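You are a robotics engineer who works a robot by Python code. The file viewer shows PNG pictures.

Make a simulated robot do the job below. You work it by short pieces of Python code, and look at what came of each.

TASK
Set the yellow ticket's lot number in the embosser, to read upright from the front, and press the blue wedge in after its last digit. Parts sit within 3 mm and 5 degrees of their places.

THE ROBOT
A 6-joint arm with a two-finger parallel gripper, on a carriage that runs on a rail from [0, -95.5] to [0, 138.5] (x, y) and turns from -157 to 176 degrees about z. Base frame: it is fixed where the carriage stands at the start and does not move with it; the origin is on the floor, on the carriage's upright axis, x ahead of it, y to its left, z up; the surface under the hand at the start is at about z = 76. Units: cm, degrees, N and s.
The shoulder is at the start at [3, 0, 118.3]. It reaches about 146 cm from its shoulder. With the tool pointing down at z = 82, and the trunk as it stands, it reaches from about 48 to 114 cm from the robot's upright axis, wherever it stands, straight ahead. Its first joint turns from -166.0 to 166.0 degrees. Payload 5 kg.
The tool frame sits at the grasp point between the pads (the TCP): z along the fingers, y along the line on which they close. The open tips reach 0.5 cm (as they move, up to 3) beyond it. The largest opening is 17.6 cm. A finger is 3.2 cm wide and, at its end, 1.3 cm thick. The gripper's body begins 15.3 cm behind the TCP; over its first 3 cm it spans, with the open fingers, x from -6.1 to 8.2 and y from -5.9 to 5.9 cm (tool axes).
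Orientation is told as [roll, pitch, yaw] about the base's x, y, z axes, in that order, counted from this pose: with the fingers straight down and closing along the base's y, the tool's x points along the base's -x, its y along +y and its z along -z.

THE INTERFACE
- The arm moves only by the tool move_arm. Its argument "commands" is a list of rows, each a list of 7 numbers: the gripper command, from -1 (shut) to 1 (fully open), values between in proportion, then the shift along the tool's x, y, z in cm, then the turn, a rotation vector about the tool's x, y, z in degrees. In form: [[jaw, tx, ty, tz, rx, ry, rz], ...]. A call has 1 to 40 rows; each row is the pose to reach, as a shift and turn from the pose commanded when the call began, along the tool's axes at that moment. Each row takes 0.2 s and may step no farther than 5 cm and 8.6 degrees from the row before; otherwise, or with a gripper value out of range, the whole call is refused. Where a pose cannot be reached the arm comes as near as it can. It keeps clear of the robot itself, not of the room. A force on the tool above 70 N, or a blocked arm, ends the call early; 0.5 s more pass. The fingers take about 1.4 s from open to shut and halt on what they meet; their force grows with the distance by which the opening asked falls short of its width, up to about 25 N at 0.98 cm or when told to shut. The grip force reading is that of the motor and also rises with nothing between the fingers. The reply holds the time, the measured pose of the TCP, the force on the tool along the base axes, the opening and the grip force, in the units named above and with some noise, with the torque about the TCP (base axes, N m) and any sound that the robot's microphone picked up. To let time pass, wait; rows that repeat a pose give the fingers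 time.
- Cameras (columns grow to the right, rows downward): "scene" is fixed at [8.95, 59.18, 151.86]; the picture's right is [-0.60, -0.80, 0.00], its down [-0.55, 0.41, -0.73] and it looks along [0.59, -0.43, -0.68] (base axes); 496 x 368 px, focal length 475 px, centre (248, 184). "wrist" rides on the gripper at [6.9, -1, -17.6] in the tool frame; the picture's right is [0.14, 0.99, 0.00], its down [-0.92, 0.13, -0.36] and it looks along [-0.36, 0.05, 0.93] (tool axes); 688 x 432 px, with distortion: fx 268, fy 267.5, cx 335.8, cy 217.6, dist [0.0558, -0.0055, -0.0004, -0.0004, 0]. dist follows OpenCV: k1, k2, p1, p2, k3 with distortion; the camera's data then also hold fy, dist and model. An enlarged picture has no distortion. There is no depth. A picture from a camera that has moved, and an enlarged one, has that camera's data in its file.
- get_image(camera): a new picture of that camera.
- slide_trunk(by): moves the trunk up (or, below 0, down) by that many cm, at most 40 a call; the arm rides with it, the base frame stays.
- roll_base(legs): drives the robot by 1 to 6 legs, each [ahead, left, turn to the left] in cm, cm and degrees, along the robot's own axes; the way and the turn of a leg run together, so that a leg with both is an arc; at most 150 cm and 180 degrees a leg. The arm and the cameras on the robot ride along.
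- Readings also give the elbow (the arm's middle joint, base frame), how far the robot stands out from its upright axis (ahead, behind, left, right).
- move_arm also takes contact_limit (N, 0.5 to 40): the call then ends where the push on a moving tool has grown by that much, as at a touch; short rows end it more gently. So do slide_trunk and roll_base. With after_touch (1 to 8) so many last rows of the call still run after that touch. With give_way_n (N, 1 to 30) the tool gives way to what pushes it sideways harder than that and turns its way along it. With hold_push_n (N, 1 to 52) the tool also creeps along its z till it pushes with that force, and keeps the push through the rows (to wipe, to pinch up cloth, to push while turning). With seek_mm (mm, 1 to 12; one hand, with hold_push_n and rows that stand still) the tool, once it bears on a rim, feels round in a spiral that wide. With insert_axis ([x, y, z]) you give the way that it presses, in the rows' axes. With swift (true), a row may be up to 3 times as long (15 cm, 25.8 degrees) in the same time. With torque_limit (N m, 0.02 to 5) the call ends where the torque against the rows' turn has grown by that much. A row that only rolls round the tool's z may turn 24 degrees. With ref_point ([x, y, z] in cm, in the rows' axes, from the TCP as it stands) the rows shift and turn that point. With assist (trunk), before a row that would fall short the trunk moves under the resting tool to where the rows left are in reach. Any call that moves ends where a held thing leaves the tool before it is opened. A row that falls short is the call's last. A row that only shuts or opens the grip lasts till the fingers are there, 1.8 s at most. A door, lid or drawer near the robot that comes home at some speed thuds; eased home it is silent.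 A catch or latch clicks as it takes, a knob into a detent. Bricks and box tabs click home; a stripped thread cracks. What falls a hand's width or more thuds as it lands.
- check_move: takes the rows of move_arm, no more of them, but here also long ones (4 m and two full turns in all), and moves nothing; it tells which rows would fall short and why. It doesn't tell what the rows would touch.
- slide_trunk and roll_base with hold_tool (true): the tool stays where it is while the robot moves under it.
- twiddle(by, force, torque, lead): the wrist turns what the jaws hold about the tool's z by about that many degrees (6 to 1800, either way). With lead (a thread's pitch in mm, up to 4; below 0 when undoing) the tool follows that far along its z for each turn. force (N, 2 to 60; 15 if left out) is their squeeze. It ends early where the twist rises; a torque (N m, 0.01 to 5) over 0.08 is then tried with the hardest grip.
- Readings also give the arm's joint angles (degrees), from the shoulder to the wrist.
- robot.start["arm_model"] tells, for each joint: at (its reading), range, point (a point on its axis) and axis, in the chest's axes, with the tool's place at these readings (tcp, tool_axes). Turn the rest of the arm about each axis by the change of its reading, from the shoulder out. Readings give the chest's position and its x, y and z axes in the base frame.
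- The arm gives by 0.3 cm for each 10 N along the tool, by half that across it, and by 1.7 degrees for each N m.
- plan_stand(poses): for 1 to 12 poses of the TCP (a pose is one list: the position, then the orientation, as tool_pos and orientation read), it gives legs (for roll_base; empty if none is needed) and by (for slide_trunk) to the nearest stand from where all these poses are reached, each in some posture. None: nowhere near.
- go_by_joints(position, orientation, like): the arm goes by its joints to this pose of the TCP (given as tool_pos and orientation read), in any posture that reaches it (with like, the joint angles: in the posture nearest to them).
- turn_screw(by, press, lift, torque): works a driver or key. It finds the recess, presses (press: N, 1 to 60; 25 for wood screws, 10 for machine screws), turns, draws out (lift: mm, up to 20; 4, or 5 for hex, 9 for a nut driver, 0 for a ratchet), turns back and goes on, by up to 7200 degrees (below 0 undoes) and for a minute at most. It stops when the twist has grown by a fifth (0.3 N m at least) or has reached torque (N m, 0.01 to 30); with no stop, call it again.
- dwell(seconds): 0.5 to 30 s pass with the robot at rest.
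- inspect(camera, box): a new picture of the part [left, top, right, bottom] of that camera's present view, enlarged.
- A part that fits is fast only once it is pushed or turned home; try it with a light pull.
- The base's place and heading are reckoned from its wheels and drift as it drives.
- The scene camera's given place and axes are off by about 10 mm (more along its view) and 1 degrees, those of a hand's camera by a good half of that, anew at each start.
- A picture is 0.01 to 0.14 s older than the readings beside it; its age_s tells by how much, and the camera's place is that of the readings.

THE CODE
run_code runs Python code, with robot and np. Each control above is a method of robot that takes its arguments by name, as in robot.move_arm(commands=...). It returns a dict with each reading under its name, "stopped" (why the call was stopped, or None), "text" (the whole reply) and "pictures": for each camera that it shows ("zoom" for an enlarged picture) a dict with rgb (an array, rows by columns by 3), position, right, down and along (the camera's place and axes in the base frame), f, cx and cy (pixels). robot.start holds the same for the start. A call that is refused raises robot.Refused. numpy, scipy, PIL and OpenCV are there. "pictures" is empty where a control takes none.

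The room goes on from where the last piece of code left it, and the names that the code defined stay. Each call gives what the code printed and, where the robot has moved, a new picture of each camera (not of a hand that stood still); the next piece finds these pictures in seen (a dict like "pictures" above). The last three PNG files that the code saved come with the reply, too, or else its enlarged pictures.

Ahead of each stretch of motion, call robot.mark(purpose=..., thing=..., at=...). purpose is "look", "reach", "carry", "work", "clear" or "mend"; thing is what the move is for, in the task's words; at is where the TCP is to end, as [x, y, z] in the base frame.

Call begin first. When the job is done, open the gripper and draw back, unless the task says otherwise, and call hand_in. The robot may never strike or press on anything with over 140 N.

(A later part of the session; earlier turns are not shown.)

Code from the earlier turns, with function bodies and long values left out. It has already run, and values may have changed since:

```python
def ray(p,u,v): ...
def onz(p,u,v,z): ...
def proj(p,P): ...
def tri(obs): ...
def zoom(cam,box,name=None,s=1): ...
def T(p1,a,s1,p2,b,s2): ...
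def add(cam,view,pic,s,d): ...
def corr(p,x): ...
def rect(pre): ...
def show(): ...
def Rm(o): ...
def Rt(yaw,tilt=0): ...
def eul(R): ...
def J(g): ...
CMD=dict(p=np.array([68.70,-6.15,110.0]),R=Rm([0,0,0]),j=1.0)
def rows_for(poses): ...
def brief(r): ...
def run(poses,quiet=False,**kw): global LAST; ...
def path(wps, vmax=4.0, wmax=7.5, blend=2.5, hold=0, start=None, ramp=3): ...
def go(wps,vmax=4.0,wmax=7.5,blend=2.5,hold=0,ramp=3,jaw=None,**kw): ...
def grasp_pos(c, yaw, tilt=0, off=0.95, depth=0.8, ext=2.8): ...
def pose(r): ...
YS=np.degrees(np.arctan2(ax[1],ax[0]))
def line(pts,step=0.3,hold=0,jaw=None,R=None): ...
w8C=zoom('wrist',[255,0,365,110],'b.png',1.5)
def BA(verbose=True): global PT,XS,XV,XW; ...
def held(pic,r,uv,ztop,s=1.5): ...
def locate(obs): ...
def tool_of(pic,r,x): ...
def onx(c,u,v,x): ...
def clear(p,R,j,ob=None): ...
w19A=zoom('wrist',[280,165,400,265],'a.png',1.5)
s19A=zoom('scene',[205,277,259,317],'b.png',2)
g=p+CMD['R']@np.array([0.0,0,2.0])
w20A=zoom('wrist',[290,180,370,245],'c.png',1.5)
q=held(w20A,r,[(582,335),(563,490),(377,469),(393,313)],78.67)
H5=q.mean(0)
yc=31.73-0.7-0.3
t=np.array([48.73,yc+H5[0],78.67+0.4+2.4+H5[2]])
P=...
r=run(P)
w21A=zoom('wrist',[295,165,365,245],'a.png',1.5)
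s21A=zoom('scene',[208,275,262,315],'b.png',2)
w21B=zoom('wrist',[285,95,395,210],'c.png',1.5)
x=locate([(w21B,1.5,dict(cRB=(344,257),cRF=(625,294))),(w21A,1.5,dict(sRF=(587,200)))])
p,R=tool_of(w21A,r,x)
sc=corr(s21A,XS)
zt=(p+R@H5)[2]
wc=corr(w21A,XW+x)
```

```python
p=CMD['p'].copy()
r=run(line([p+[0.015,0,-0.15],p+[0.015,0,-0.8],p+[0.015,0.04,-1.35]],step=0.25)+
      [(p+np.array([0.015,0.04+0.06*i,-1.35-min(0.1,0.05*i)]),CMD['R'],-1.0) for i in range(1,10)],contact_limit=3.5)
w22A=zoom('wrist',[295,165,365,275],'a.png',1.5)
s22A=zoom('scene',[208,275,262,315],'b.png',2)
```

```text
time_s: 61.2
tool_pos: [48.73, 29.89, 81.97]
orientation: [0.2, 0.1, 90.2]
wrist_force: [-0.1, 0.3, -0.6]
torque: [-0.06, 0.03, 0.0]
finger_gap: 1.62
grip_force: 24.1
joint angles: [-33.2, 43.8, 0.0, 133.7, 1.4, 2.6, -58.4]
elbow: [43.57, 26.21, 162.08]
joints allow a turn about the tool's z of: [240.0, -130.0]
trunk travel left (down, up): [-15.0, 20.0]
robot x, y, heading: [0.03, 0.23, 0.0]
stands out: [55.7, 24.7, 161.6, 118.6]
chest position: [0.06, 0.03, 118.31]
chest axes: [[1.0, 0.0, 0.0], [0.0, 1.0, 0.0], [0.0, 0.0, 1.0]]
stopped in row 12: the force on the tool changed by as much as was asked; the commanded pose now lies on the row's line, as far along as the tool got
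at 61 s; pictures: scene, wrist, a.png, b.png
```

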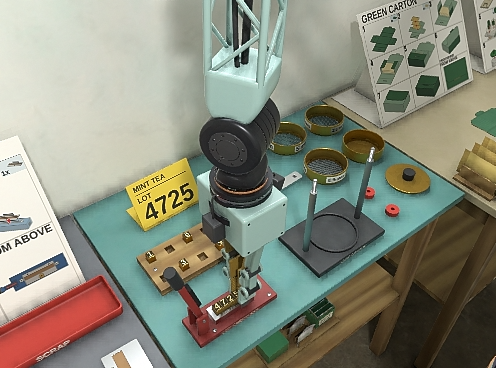

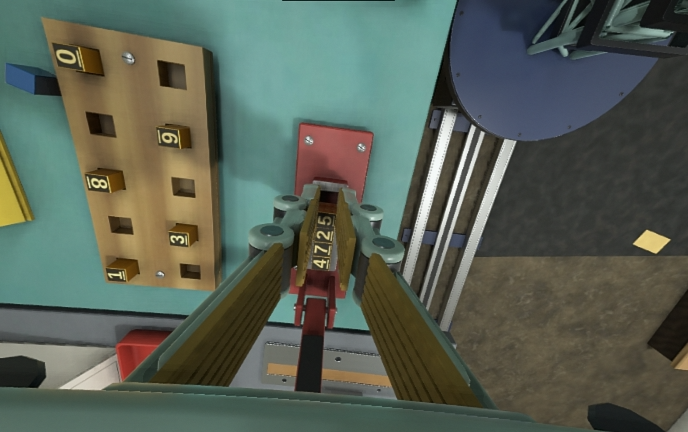

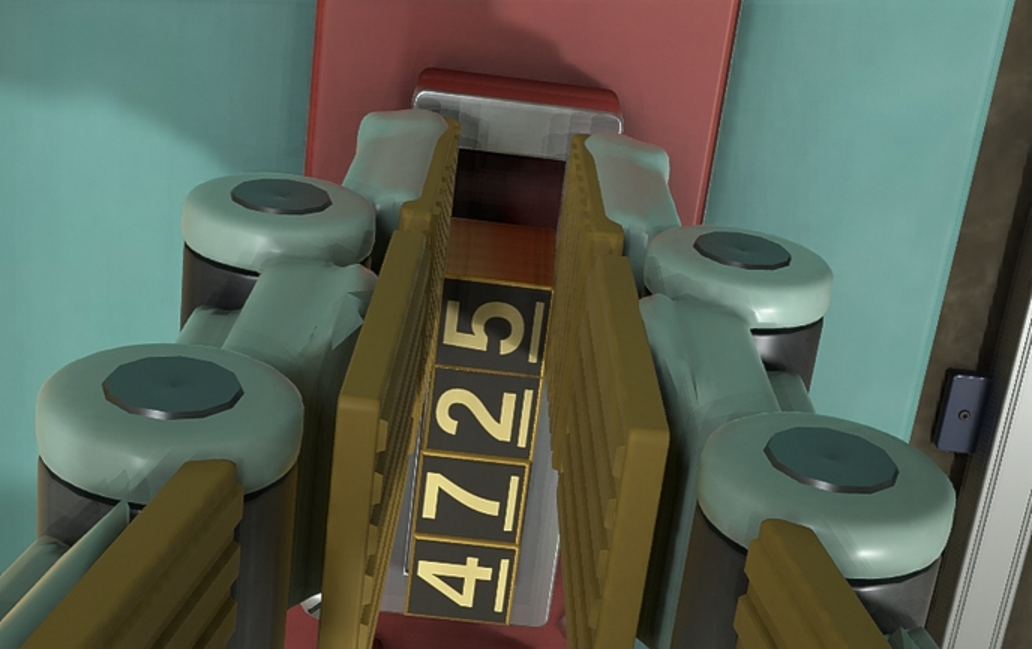

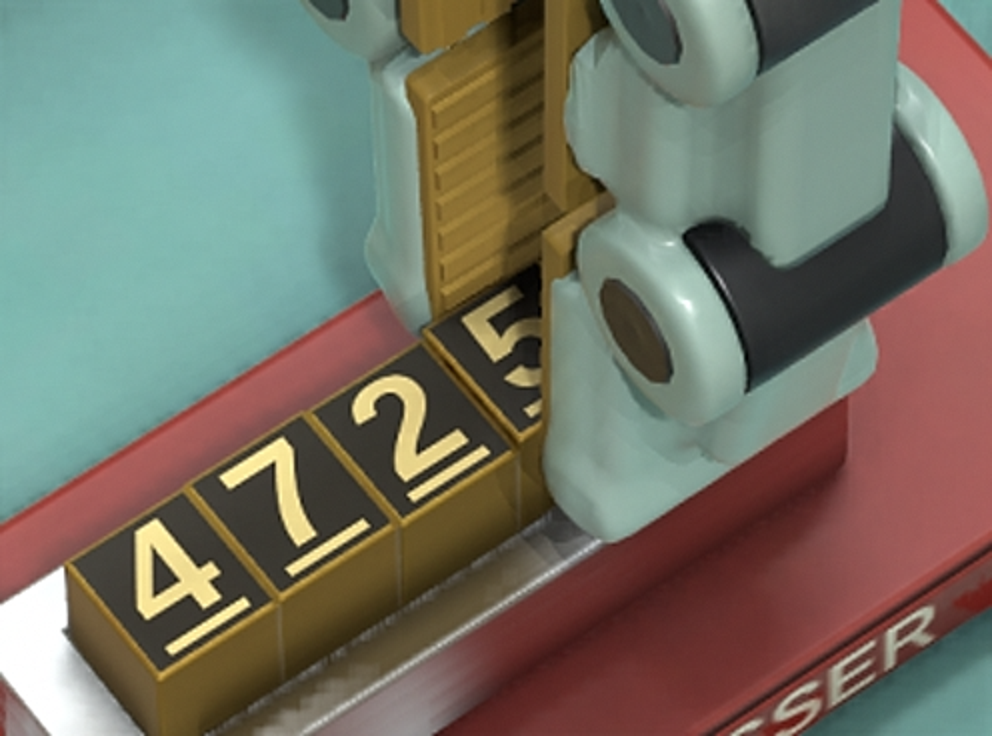

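```python
CMD['p']=np.array([48.745,29.88,82.0]);p=CMD['p'].copy()
robot.mark(purpose='clear',thing='digit 5',at=[48.75,29.88,84.0])
r=run([(CMD['p'],CMD['R'],J(3.0))],quiet=True)
cw=rect('w')[0];g=grasp_pos(cw,73.1,off=-1.15,depth=1.0);print(cw,g,clear(g,Rt(73.1),J(2.8)))
Z0=np.array([[xx,yy,79.28] for xx in (65.6,67.22) for yy in np.linspace(21.33,22.72,5)]);print(clear(g,Rt(73.1),J(2.8),Z0))
P,e=path([(p+[0,0,2.0],YS,0,J(3.0)),(p+[3.5,-0.8,3.6],YS-3,0,J(3.0)),(g+[-2,0.5,4.2],74,0,J(2.8)),(g+[0,0,2.2],73.1,0,J(2.8))],vmax=3.2,wmax=7.8,blend=1.4,hold=1,ramp=2)
print(len(P),min(clear(*q).min() for q in P))
robot.mark(purpose='reach',thing='blue wedge',at=list(map(float,g)))
r=run(P);CMD['yaw']=73.1
w23A=zoom('wrist',[280,130,420,245],'a.png',1.5)
s23A=zoom('scene',[208,275,262,315],'b.png',2)
s23B=zoom('scene',[175,180,245,240],'c.png',2)
```

```text
[69.758 23.84  79.158] [70.092 24.941 80.958] [ 2.491  3.012  6.781 12.398 13.472 15.696]
[ 1.36   2.31   9.736 16.978 18.201 18.001]
11 3.7823917521633956
{'stopped': None, 'time_s': 64.2, 'tool_pos': [70.27, 24.89, 83.1], 'orientation': [0.4, 0.1, 73.2], 'wrist_force': [-0.3, -0.1, 0.0], 'torque': [0.01, 0.01, 0.0], 'finger_gap': 2.78, 'grip_force': 0.1, 'joint angles': [-20.2, 47.5, 0.0, 111.7, 0.5, 21.1, -53.4]}
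at 64 s; pictures: scene, wrist, a.png, b.png, c.png
```

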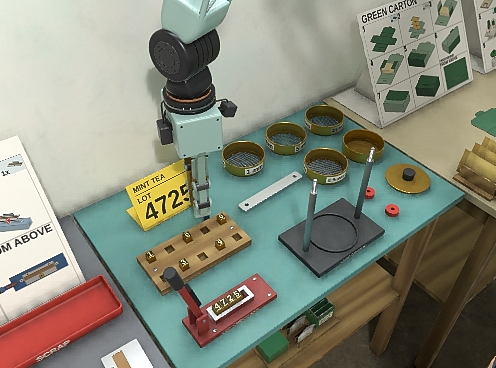

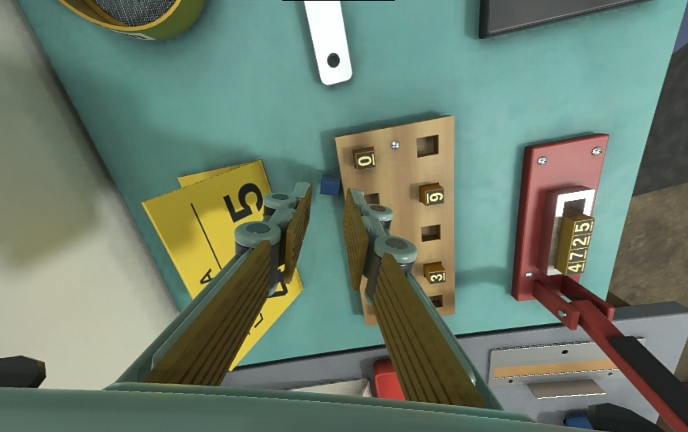

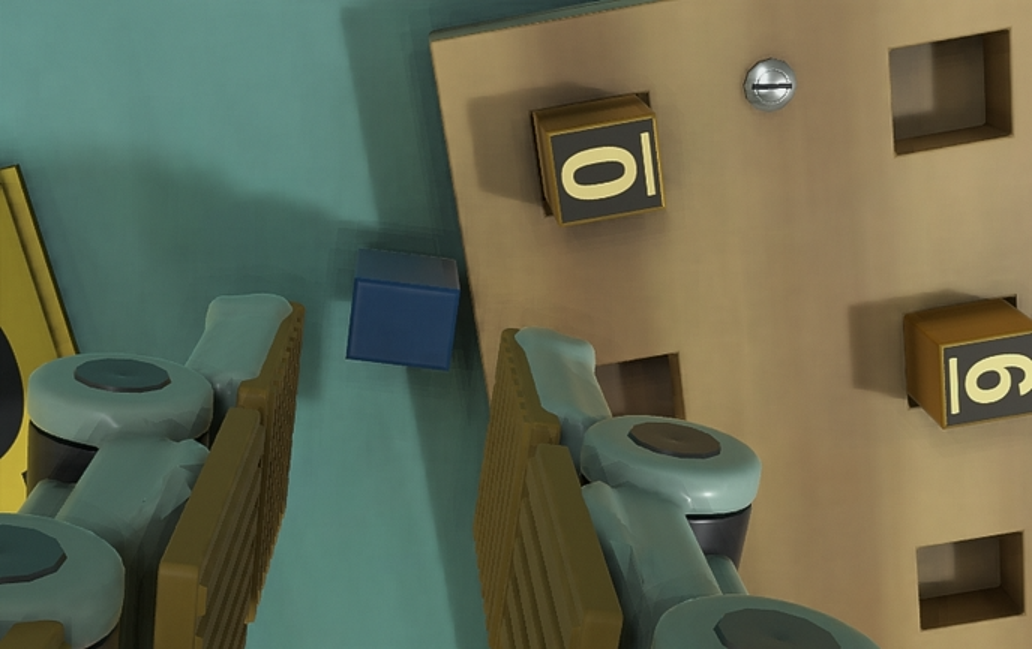

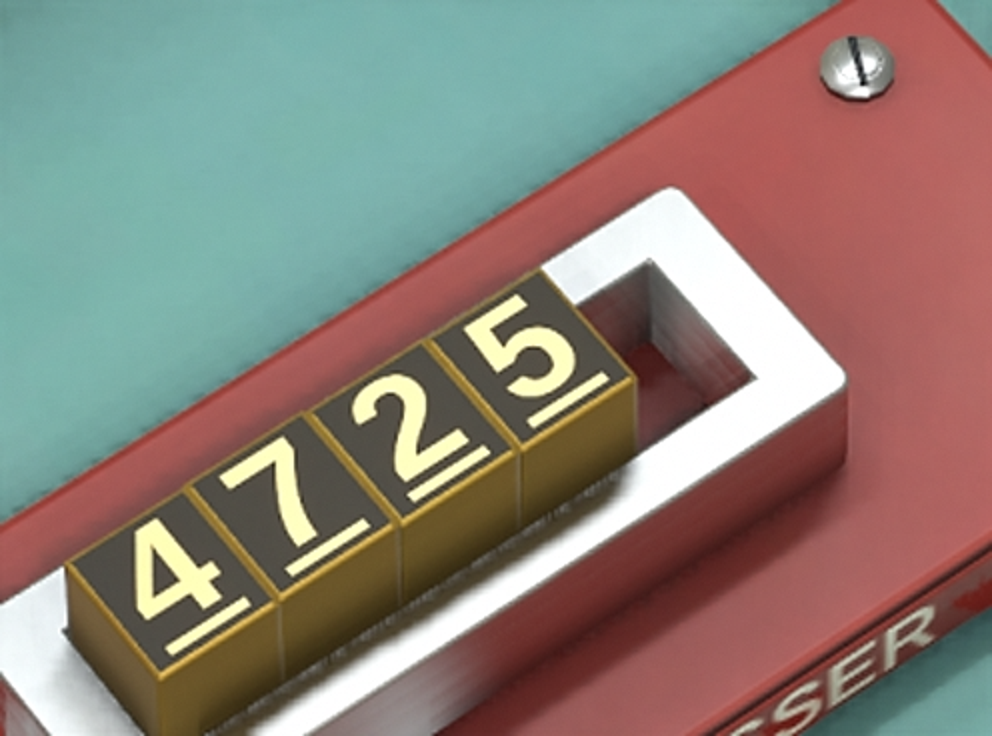

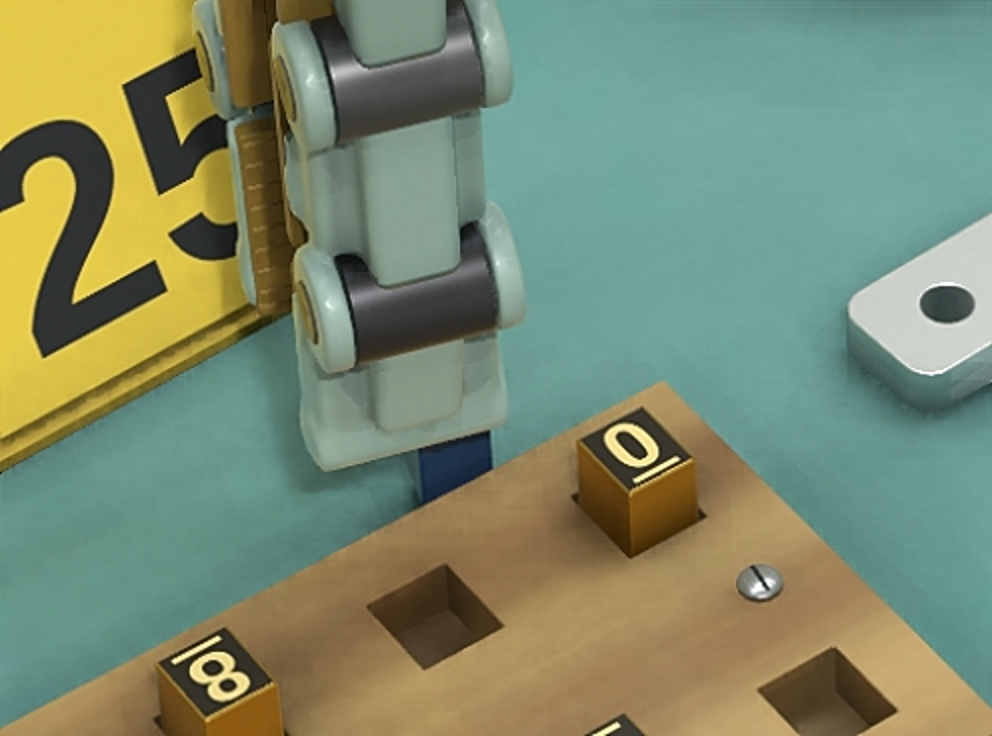

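```python
q=held(w23A,r,[(460,290),(450,371),(346,358),(353,277)],79.16);print(q,q.mean(0))
print(np.degrees(np.arctan2((q[0]+q[1]-q[2]-q[3])[0],(q[0]+q[1]-q[2]-q[3])[1])))
sc=corr(s23A,XS);print([onz(sc,u/2,v/2,79.87)[:2] for u,v in [(539,265),(638,378)]],[onz(sc,u/2,v/2,78.66)[:2] for u,v in [(650,259),(757,378),(636,457)]])
print('rack corner',tri([(corr(w23A,XW),429/1.5,41/1.5),(corr(s23B,XS),664/2,381/2),(corr(w8C,XW+XV[8]),765/1.5,326/1.5)]))
w23C=zoom('wrist',[535,175,625,285],'a.png',1.5)
```

```text
[[ 1.869  1.037  3.951]
 [ 0.588  1.055  3.948]
 [ 0.597 -0.551  3.937]
 [ 1.866 -0.581  3.939]] [1.23  0.24  3.944]
-0.1078204985092251
[array([49.411, 30.34 ]), array([47.785, 30.343])] [array([49.494, 28.918]), array([47.743, 28.91 ]), array([47.728, 30.408])]
rack corner (array([68.62 , 19.936, 77.837]), [0.06, 0.005, 0.055])
at 64 s; pictures: a.png
```

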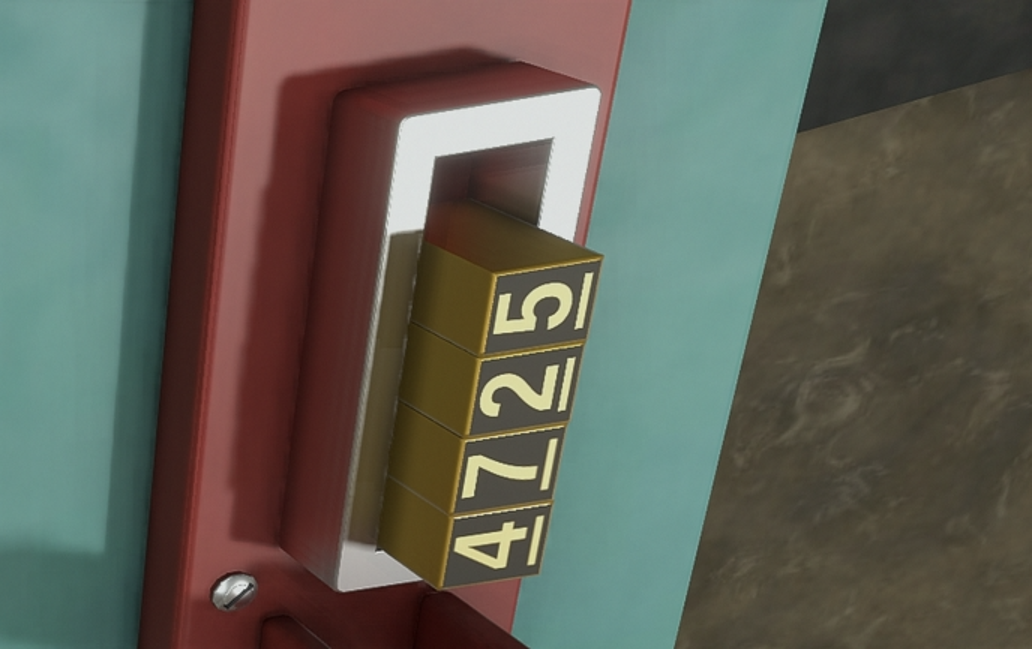

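```python
p=CMD['p'].copy();g=p+CMD['R']@np.array([0.03,0.08,2.15])
robot.mark(purpose='reach',thing='blue wedge',at=list(map(float,g)))
r=run(line([g],step=0.45,hold=1),contact_limit=4)
if not r['stopped']:
    r=run([(CMD['p'],CMD['R'],-1.0)])
w24A=zoom('wrist',[290,165,370,230],'a.png',1.5)
s24A=zoom('scene',[175,190,235,240],'b.png',2)
```

```text
{'stopped': None, 'time_s': 65.6, 'tool_pos': [69.99, 24.96, 81.09], 'orientation': [0.0, 0.0, 73.2], 'wrist_force': [0.4, 0.2, 0.2], 'torque': [0.04, -0.04, 0.01], 'finger_gap': 2.78, 'grip_force': 0.1, 'joint angles': [-20.5, 49.2, 0.0, 112.0, -0.2, 18.8, -52.5]}
{'stopped': None, 'time_s': 66.4, 'tool_pos': [69.99, 24.97, 81.06], 'orientation': [0.0, 0.0, 73.2], 'wrist_force': [0.3, -0.1, 0.3], 'torque': [0.0, -0.01, -0.01], 'finger_gap': 1.6, 'grip_force': 24.7, 'joint angles': [-20.5, 49.2, 0.0, 112.0, -0.2, 18.8, -52.5]}
at 66 s; pictures: scene, wrist, a.png, b.png
```

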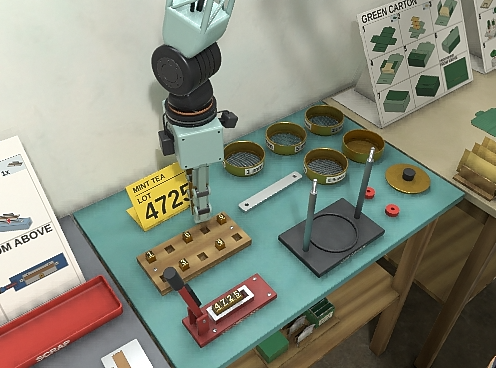

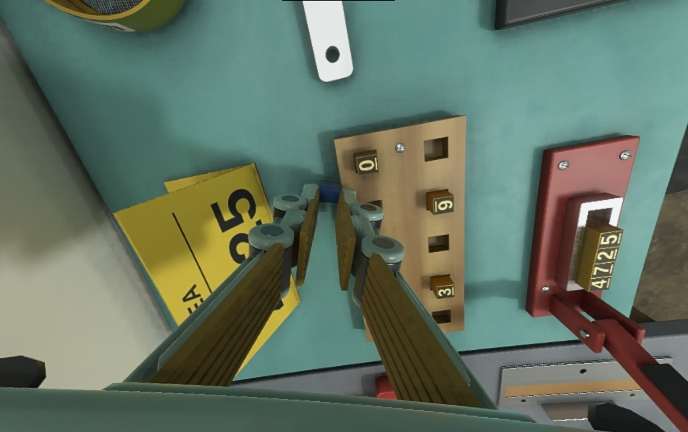

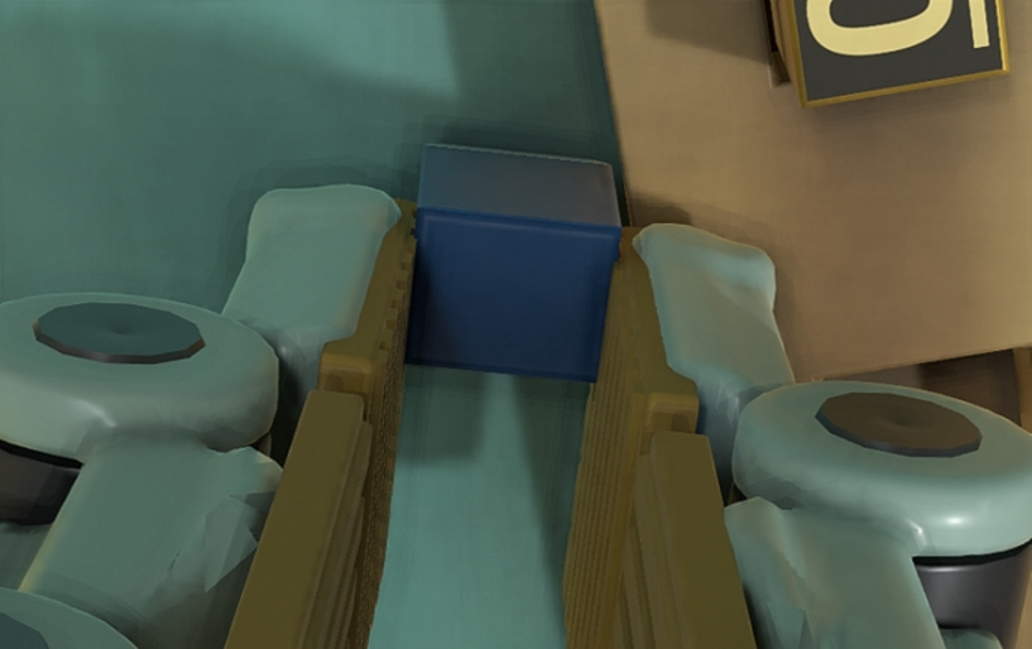

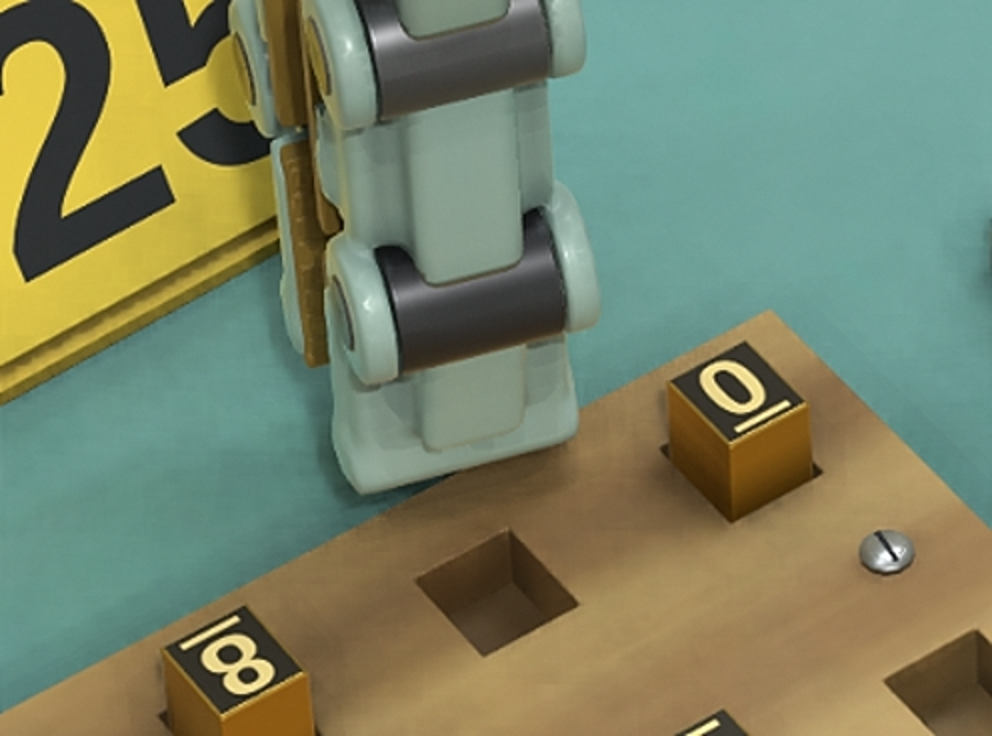

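```python
q=held(w24A,r,[(620,227),(596,383),(405,362),(417,205)],79.16);HW=q.mean(0);print(q,HW)
YW=YS-180
t=np.array([48.66,29.62-0.15-HW[0],78.67+0.55+2.9+HW[2]]);print(t)
p=CMD['p'].copy()
P,e=path([(p+[0,0,3.0],73.1,0,-1),(p+[-2.5,0.3,5.2],50,0,-1),(t+[1.5,-0.3,2.2],YW+12,0,-1),(t+[0,-0.1,1.4],YW,0,-1),(t,YW,0,-1)],vmax=2.6,wmax=7.9,blend=1.3,hold=2,ramp=2)
print(len(P),min(clear(*q).min() for q in P),robot.check_move(commands=rows_for(P))['text'])
robot.mark(purpose='carry',thing='blue wedge',at=list(map(float,t)))
r=run(P);CMD['yaw']=YW
w25A=zoom('wrist',[285,120,375,240],'a.png',1.5)
s25A=zoom('scene',[213,270,267,310],'b.png',2)
w25B=zoom('wrist',[295,160,365,225],'c.png',1.5)
```

```text
[[ 1.773  0.77   1.9  ]
 [ 0.476  0.752  1.9  ]
 [ 0.46  -0.778  1.9  ]
 [ 1.749 -0.82   1.9  ]] [ 1.114 -0.019  1.9  ]
[48.66  28.356 84.02 ]
27 3.4400152828879116 every row is in reach
{'stopped': None, 'time_s': 72.0, 'tool_pos': [48.61, 28.5, 84.13], 'orientation': [-0.1, 0.0, -89.7], 'wrist_force': [0.3, -0.6, 0.3], 'torque': [0.02, 0.04, 0.0], 'finger_gap': 1.6, 'grip_force': 24.8, 'joint angles': [-31.9, 41.4, 0.0, 134.9, 0.5, 3.8, 121.1]}
at 72 s; pictures: scene, wrist, a.png, b.png, c.png
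```

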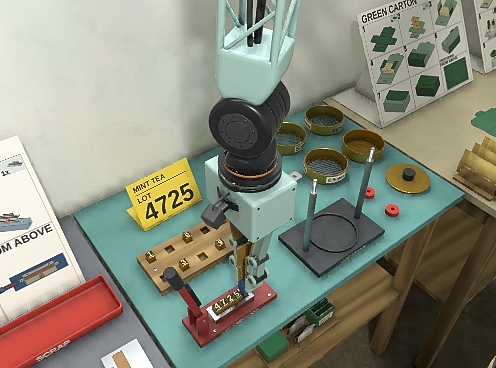

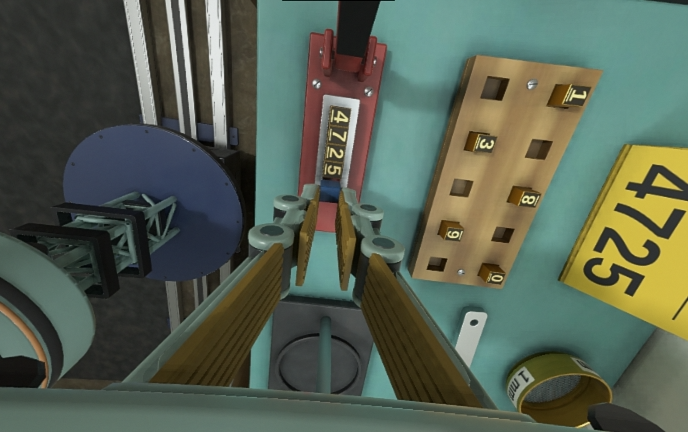

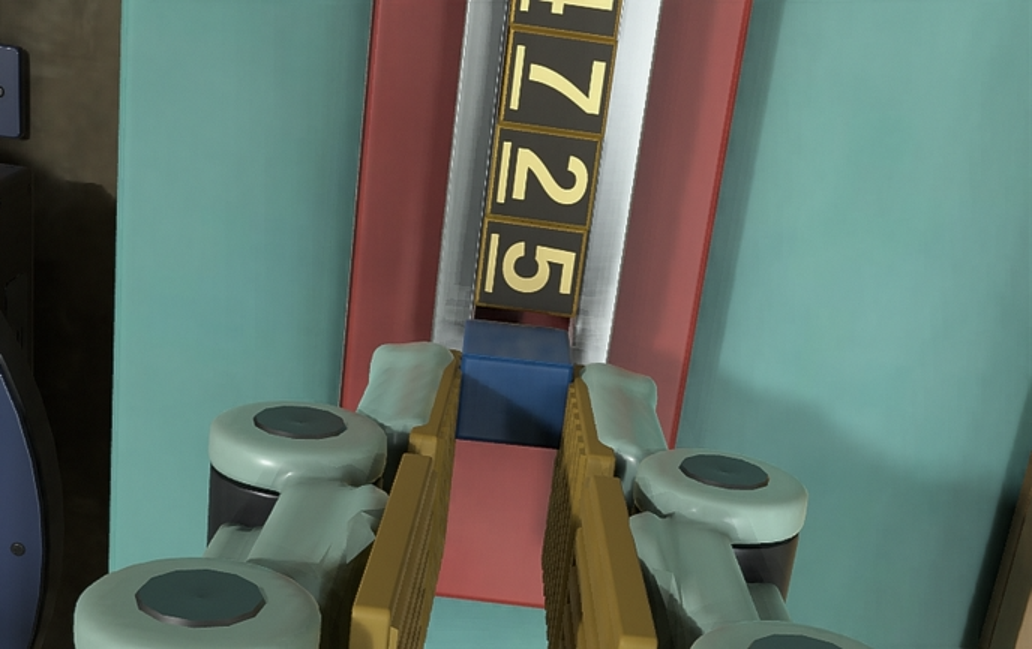

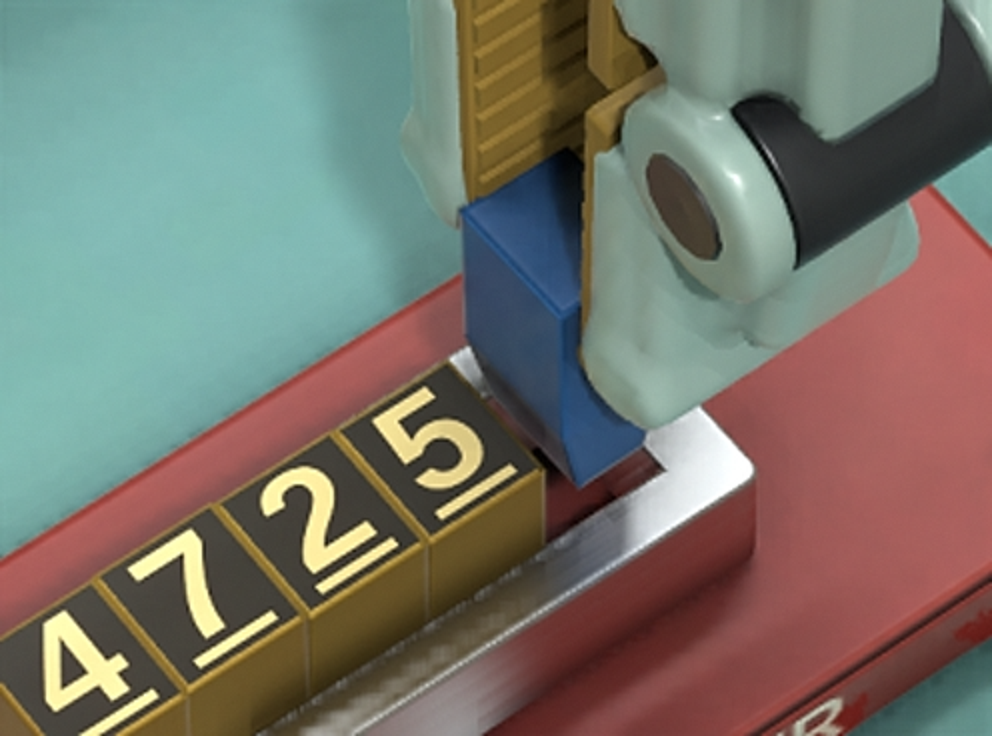

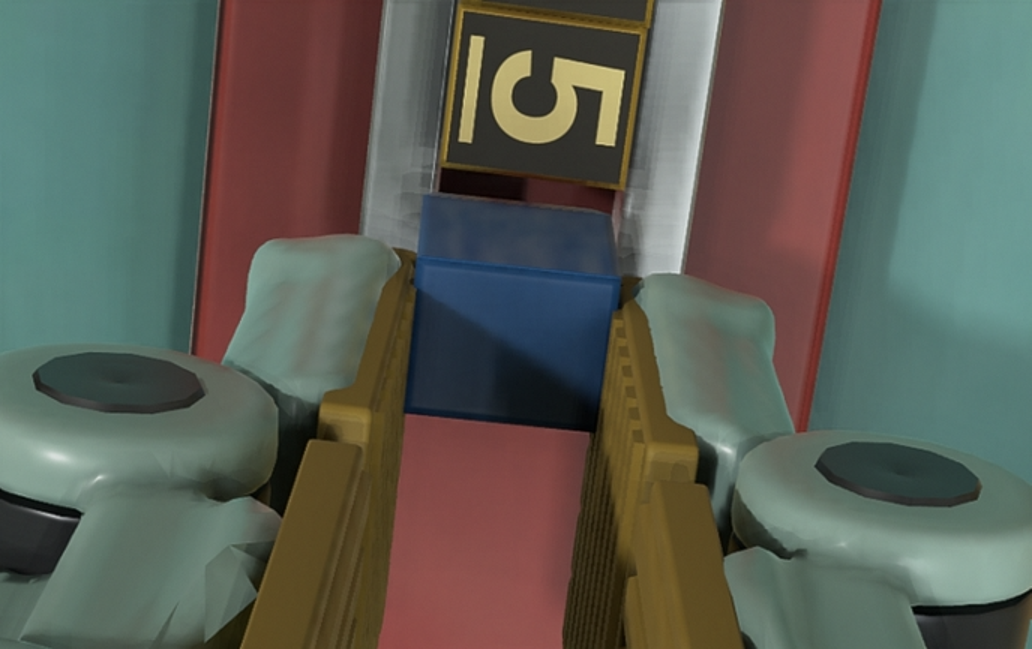

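```python
p,R=pose(r);wc=corr(w25B,XW)
zt=(p+R@HW)[2];print('wedge top',p+R@HW)
print('top corners',[onz(wc,u/1.5,v/1.5,zt) for u,v in [(417,255),(620,277),(596,433),(405,412)]])
print('shoulder',[onz(wc,u/1.5,v/1.5,zt-2.05) for u,v in [(424,194),(612,213)]])
print('5',[onz(wc,u/1.5,v/1.5,79.87) for u,v in [(440,167),(625,190),(458,2),(648,28)]])
print('walls',[onz(wc,u/1.5,v/1.5,78.66) for u,v in [(434,192),(437,160),(617,210)]],'outer',[onz(wc,u/1.5,v/1.5,78.62) for u,v in [(360,232),(682,272)]])
sc=corr(s25A,XS)
print('scene top',[onz(sc,u/2,v/2,zt) for u,v in [(459,210),(561,319)]],'foot',[onz(sc,u/2,v/2,zt-2.9) for u,v in [(578,489),(644,443)]])
```

```text
wedge top [48.582 29.614 82.23 ]
top corners [array([47.755, 30.184, 82.23 ]), array([49.338, 30.221, 82.23 ]), array([49.331, 28.928, 82.23 ]), array([47.806, 28.899, 82.23 ])]
shoulder [array([47.715, 30.153, 80.18 ]), array([49.314, 30.203, 80.18 ])]
5 [array([47.818, 30.326, 79.87 ]), array([49.413, 30.34 , 79.87 ]), array([47.803, 31.737, 79.87 ]), array([49.407, 31.736, 79.87 ])]
walls [array([47.774, 29.799, 78.66 ]), array([47.767, 30.094, 78.66 ]), array([49.436, 29.856, 78.66 ])] outer [array([47.149, 29.33 , 78.62 ]), array([50.11 , 29.352, 78.62 ])]
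scene top [array([49.361, 30.218, 82.23 ]), array([47.769, 30.183, 82.23 ])] foot [array([47.719, 30.005, 79.33 ]), array([47.755, 29.17 , 79.33 ])]
at 72 s; pictures: none, as the robot has not moved
```

```python
p=CMD['p'].copy()
robot.mark(purpose='work',thing='blue wedge',at=[float(p[0]+0.08),float(p[1]+0.05),82.2])
r=run(line([p+[0.08,0.04,-0.2],p+[0.08,0.05,-1.0],p+[0.08,0.05,-1.9]],step=0.2,hold=2),contact_limit=4)
w26A=zoom('wrist',[295,160,365,225],'a.png',1.5)
s26A=zoom('scene',[213,270,267,310],'b.png',2)
```

```text
{'stopped': None, 'time_s': 74.9, 'tool_pos': [48.75, 28.52, 82.18], 'orientation': [-0.2, -0.1, -89.7], 'wrist_force': [-0.7, -2.6, 2.2], 'torque': [-0.05, -0.04, 0.03], 'finger_gap': 1.6, 'grip_force': 24.6, 'joint angles': [-31.9, 43.5, 0.0, 134.6, 0.7, 2.2, 120.8]}
at 75 s; pictures: scene, wrist, a.png, b.png
```

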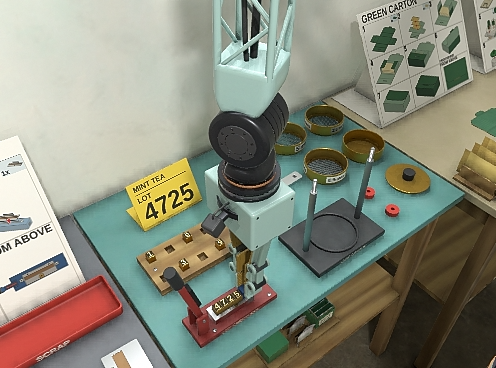

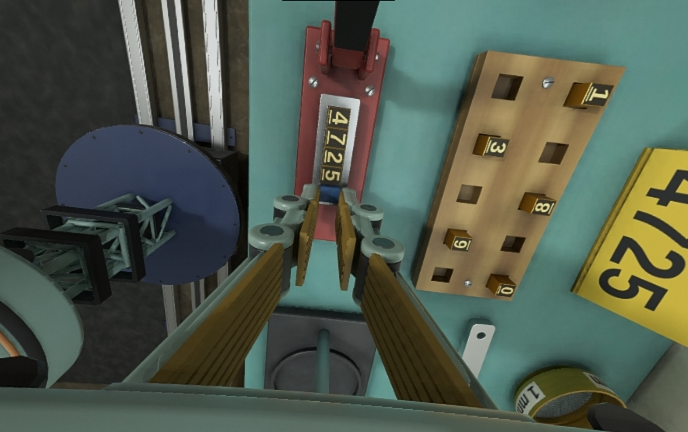

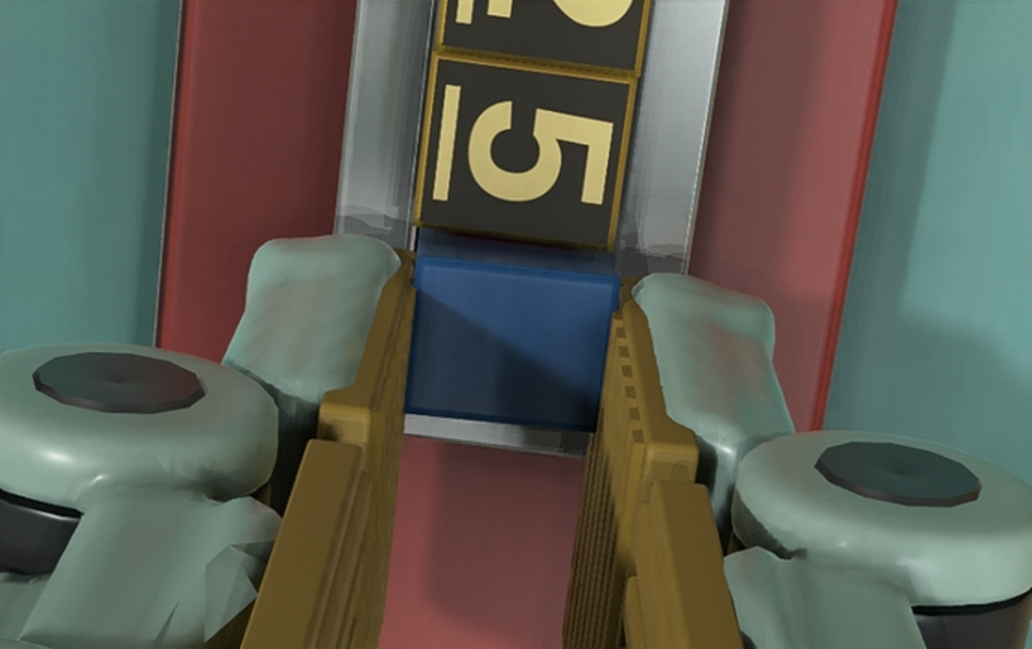

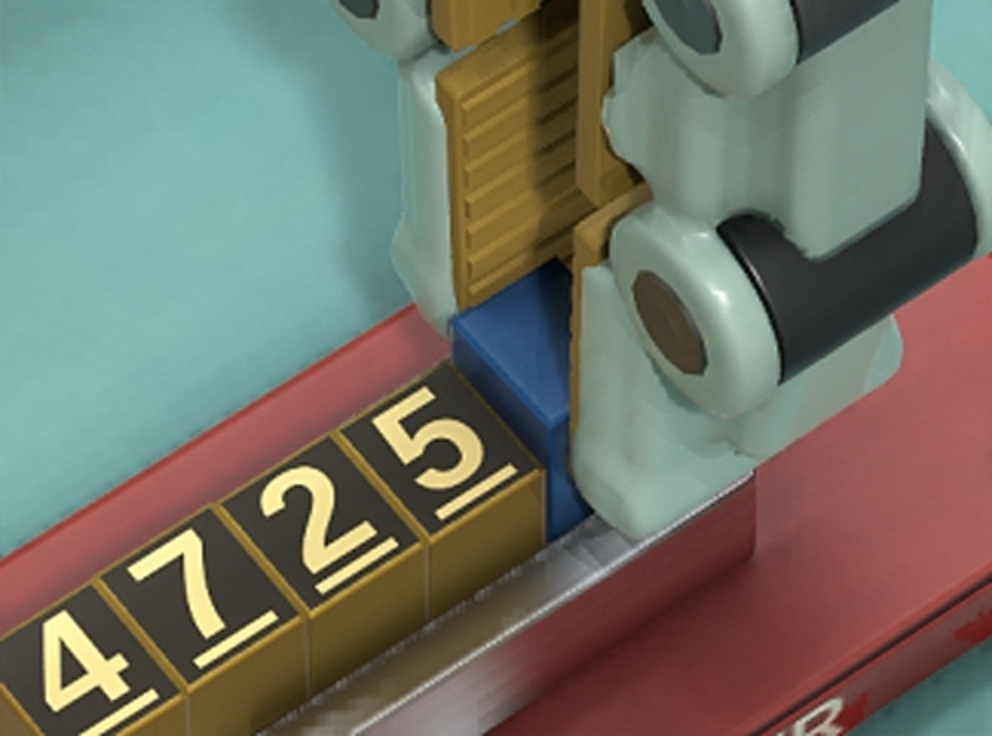

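```python
p=CMD['p'].copy();print(p)
r=run(line([p+[0,-0.02,-0.7]],step=0.07,hold=3),contact_limit=20,quiet=True)
if not r['stopped']: print(r['text'])
w27A=zoom('wrist',[295,160,365,225],'a.png',1.5)
s27A=zoom('scene',[213,270,267,310],'b.png',2)
```

```text
[48.74  28.406 82.12 ]
time_s: 77.9
tool_pos: [48.72, 28.51, 82.16]
orientation: [0.1, 0.0, -89.5]
wrist_force: [-1.9, -1.4, 19.6]
mean force: [-2.15, -2.04, 20.76]
torque: [0.12, -0.01, 0.09]
finger_gap: 1.6
grip_force: 24.7
joint angles: [-31.9, 43.5, 0.0, 134.8, 2.3, 1.7, 119.0]
elbow: [43.51, 25.05, 162.31]
joints allow a turn about the tool's z of: [140.0, -360.0]
trunk travel left (down, up): [-15.0, 20.0]
robot x, y, heading: [0.03, 0.23, 0.0]
stands out: [55.9, 24.7, 161.6, 118.5]
chest position: [0.01, -0.0, 118.31]
chest axes: [[1.0, 0.0, 0.0005], [0.0, 1.0, 0.0003], [-0.0005, -0.0003, 1.0]]
at 78 s; pictures: scene, wrist, a.png, b.png
```

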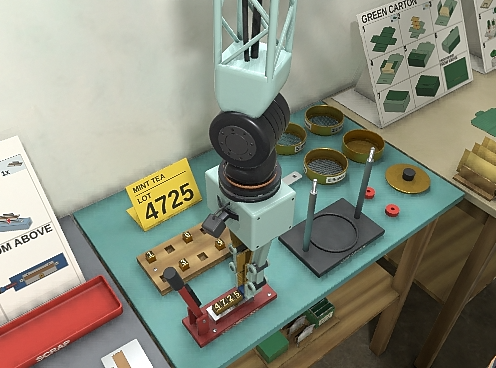

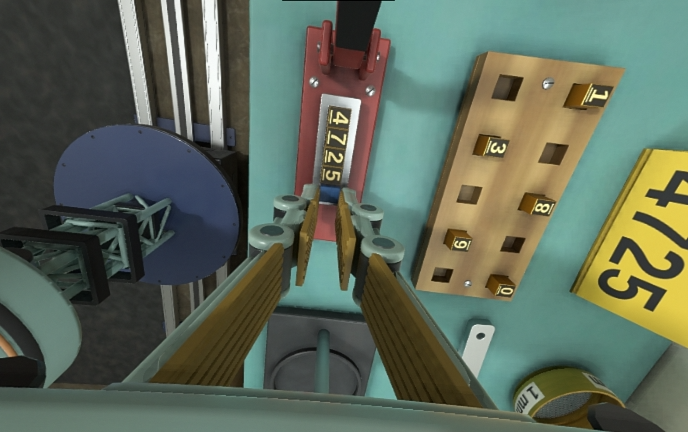

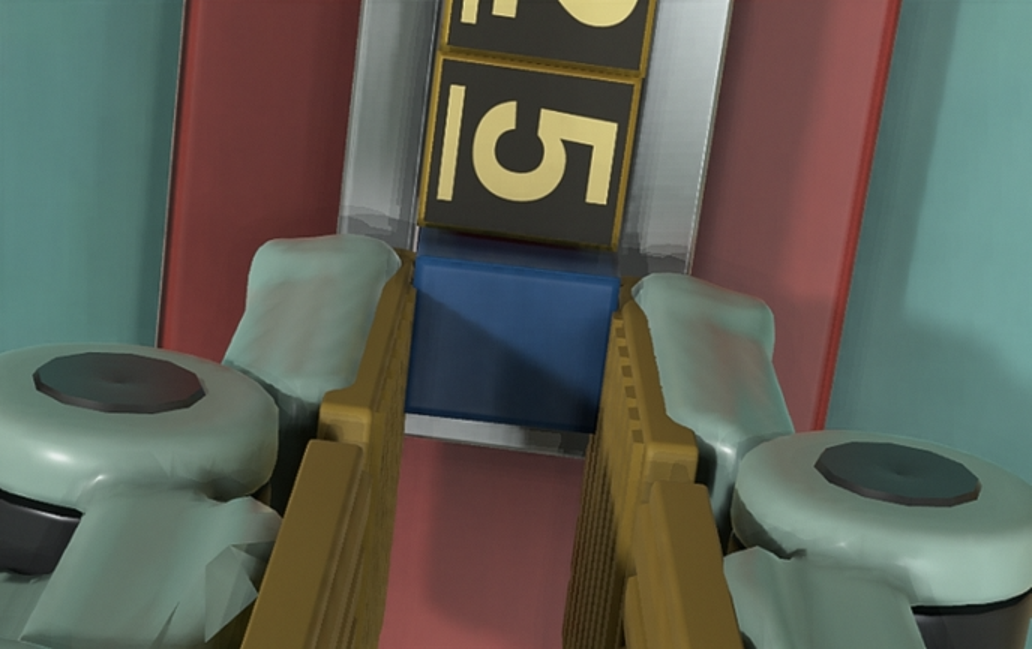

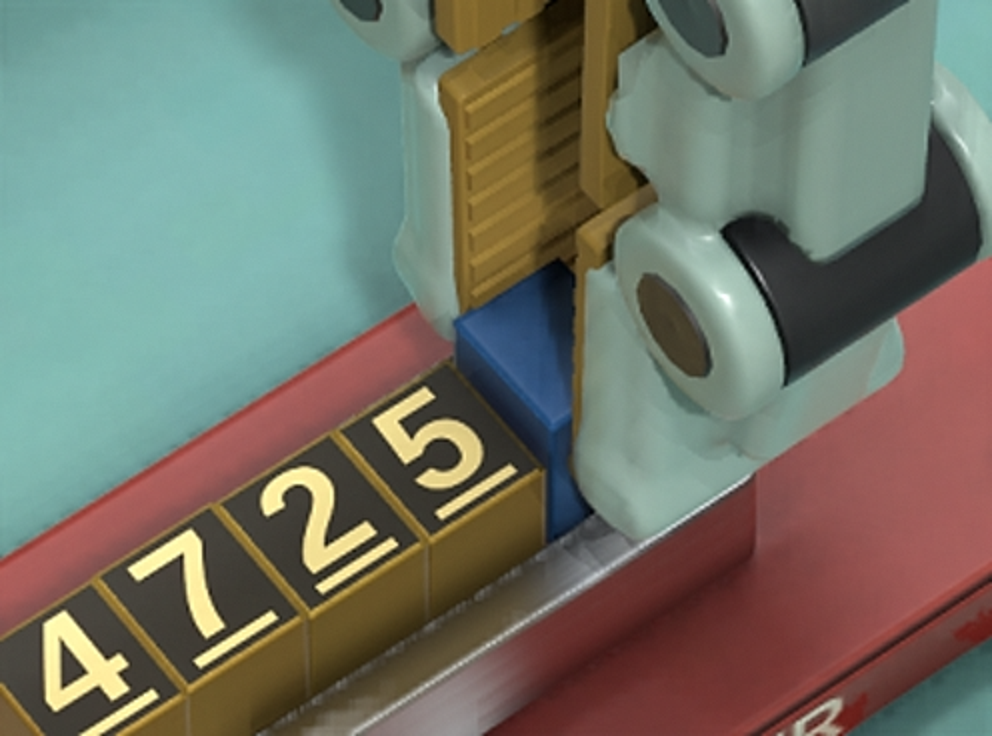

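```python
p=CMD['p'].copy()
r=run(line([p+[0,0,0.92]],step=0.24,hold=3),quiet=True);print(r['text'])
w28A=zoom('wrist',[295,160,365,225],'a.png',1.5)
s28A=zoom('scene',[213,270,267,310],'b.png',2)
```

```text
time_s: 79.4
tool_pos: [48.72, 28.52, 82.17]
orientation: [-0.1, -0.1, -89.4]
wrist_force: [0.6, 0.7, -2.5]
mean force: [-0.12, -0.04, -3.55]
torque: [-0.06, -0.14, 0.06]
finger_gap: 1.6
grip_force: 24.4
joint angles: [-31.9, 43.4, 0.0, 134.7, 0.5, 2.0, 120.8]
elbow: [43.83, 25.14, 162.32]
joints allow a turn about the tool's z of: [70.0, -320.0]
trunk travel left (down, up): [-15.0, 20.0]
robot x, y, heading: [0.03, 0.23, 0.0]
stands out: [56.0, 24.7, 161.6, 118.6]
chest position: [0.07, 0.04, 118.31]
chest axes: [[1.0, 0.0, -0.0001], [0.0, 1.0, -0.0001], [0.0001, 0.0001, 1.0]]
at 79 s; pictures: scene, wrist, a.png, b.png
```

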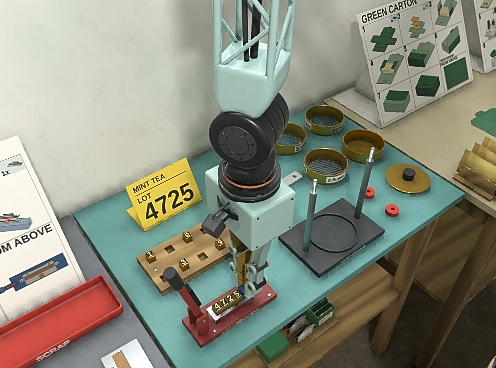

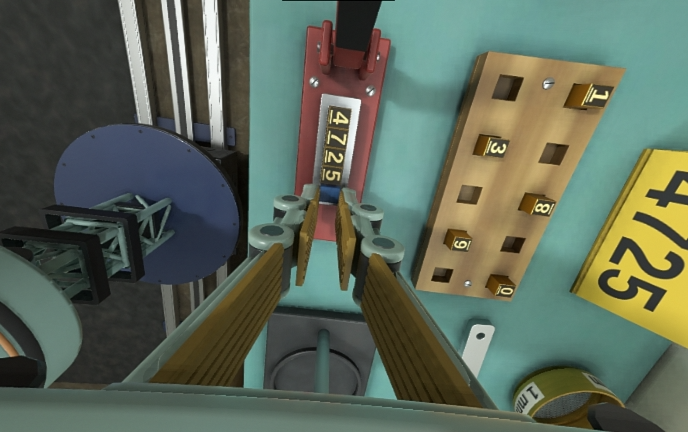

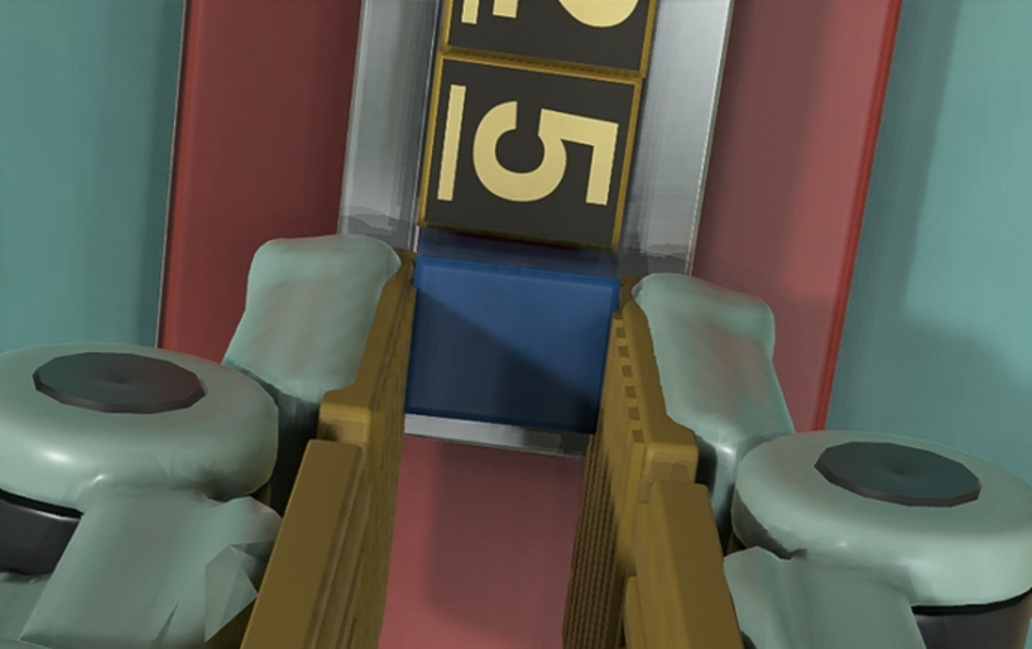

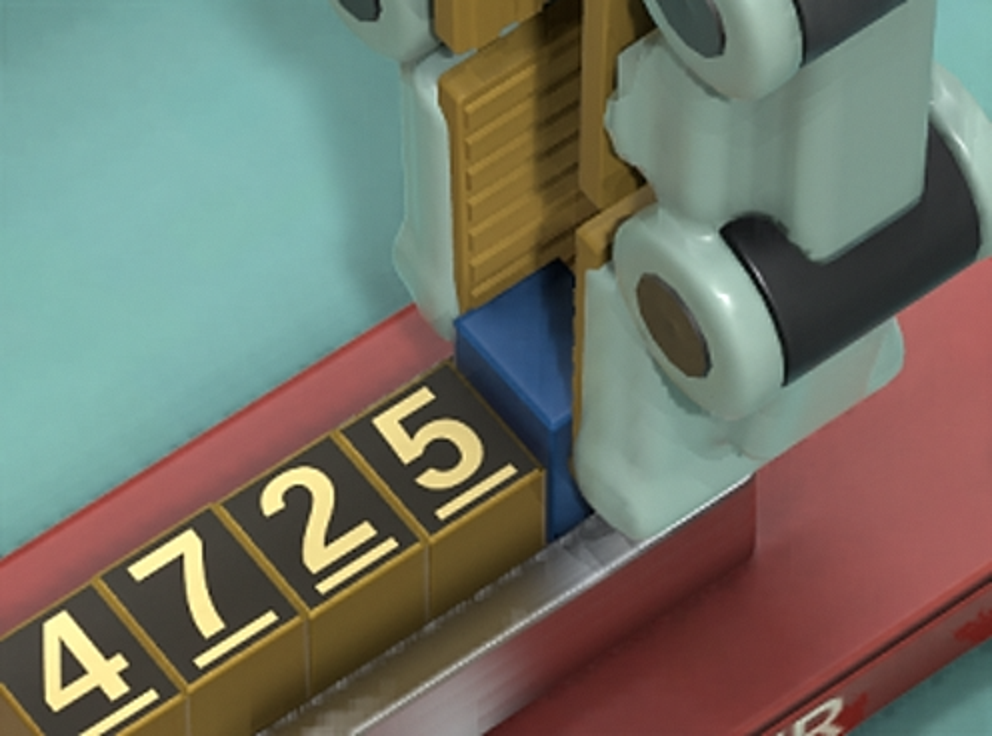

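```python
p=CMD['p'].copy()
robot.mark(purpose='clear',thing='blue wedge',at=[50.5,27.5,97.0])
r=run([(p+[0,0,-0.1],CMD['R'],J(3.2))],quiet=True)
P,e=path([(p+[0,0,3.0],YW,0,J(4.5)),((50.5,27.5,97.0),YW,0,1.0)],vmax=3.0,blend=1.2,hold=3,ramp=2)
print(min(clear(*q).min() for q in P))
r=run(P)
s29A=zoom('scene',[200,272,268,323],'a.png',2)
w29A=zoom('wrist',[285,85,395,200],'b.png',1.5)
s29B=zoom('scene',[100,150,320,350],'c.png',2)
```

```text
5.662674789754978
{'stopped': None, 'time_s': 82.4, 'tool_pos': [50.55, 27.69, 96.94], 'orientation': [0.0, -0.3, -89.9], 'wrist_force': [-0.7, -1.1, 0.0], 'torque': [-0.02, 0.01, -0.01], 'finger_gap': 17.53, 'grip_force': 0.0, 'joint angles': [-30.3, 28.7, 0.0, 131.9, -0.7, 19.6, 120.8]}
at 82 s; pictures: scene, wrist, a.png, b.png, c.png
```

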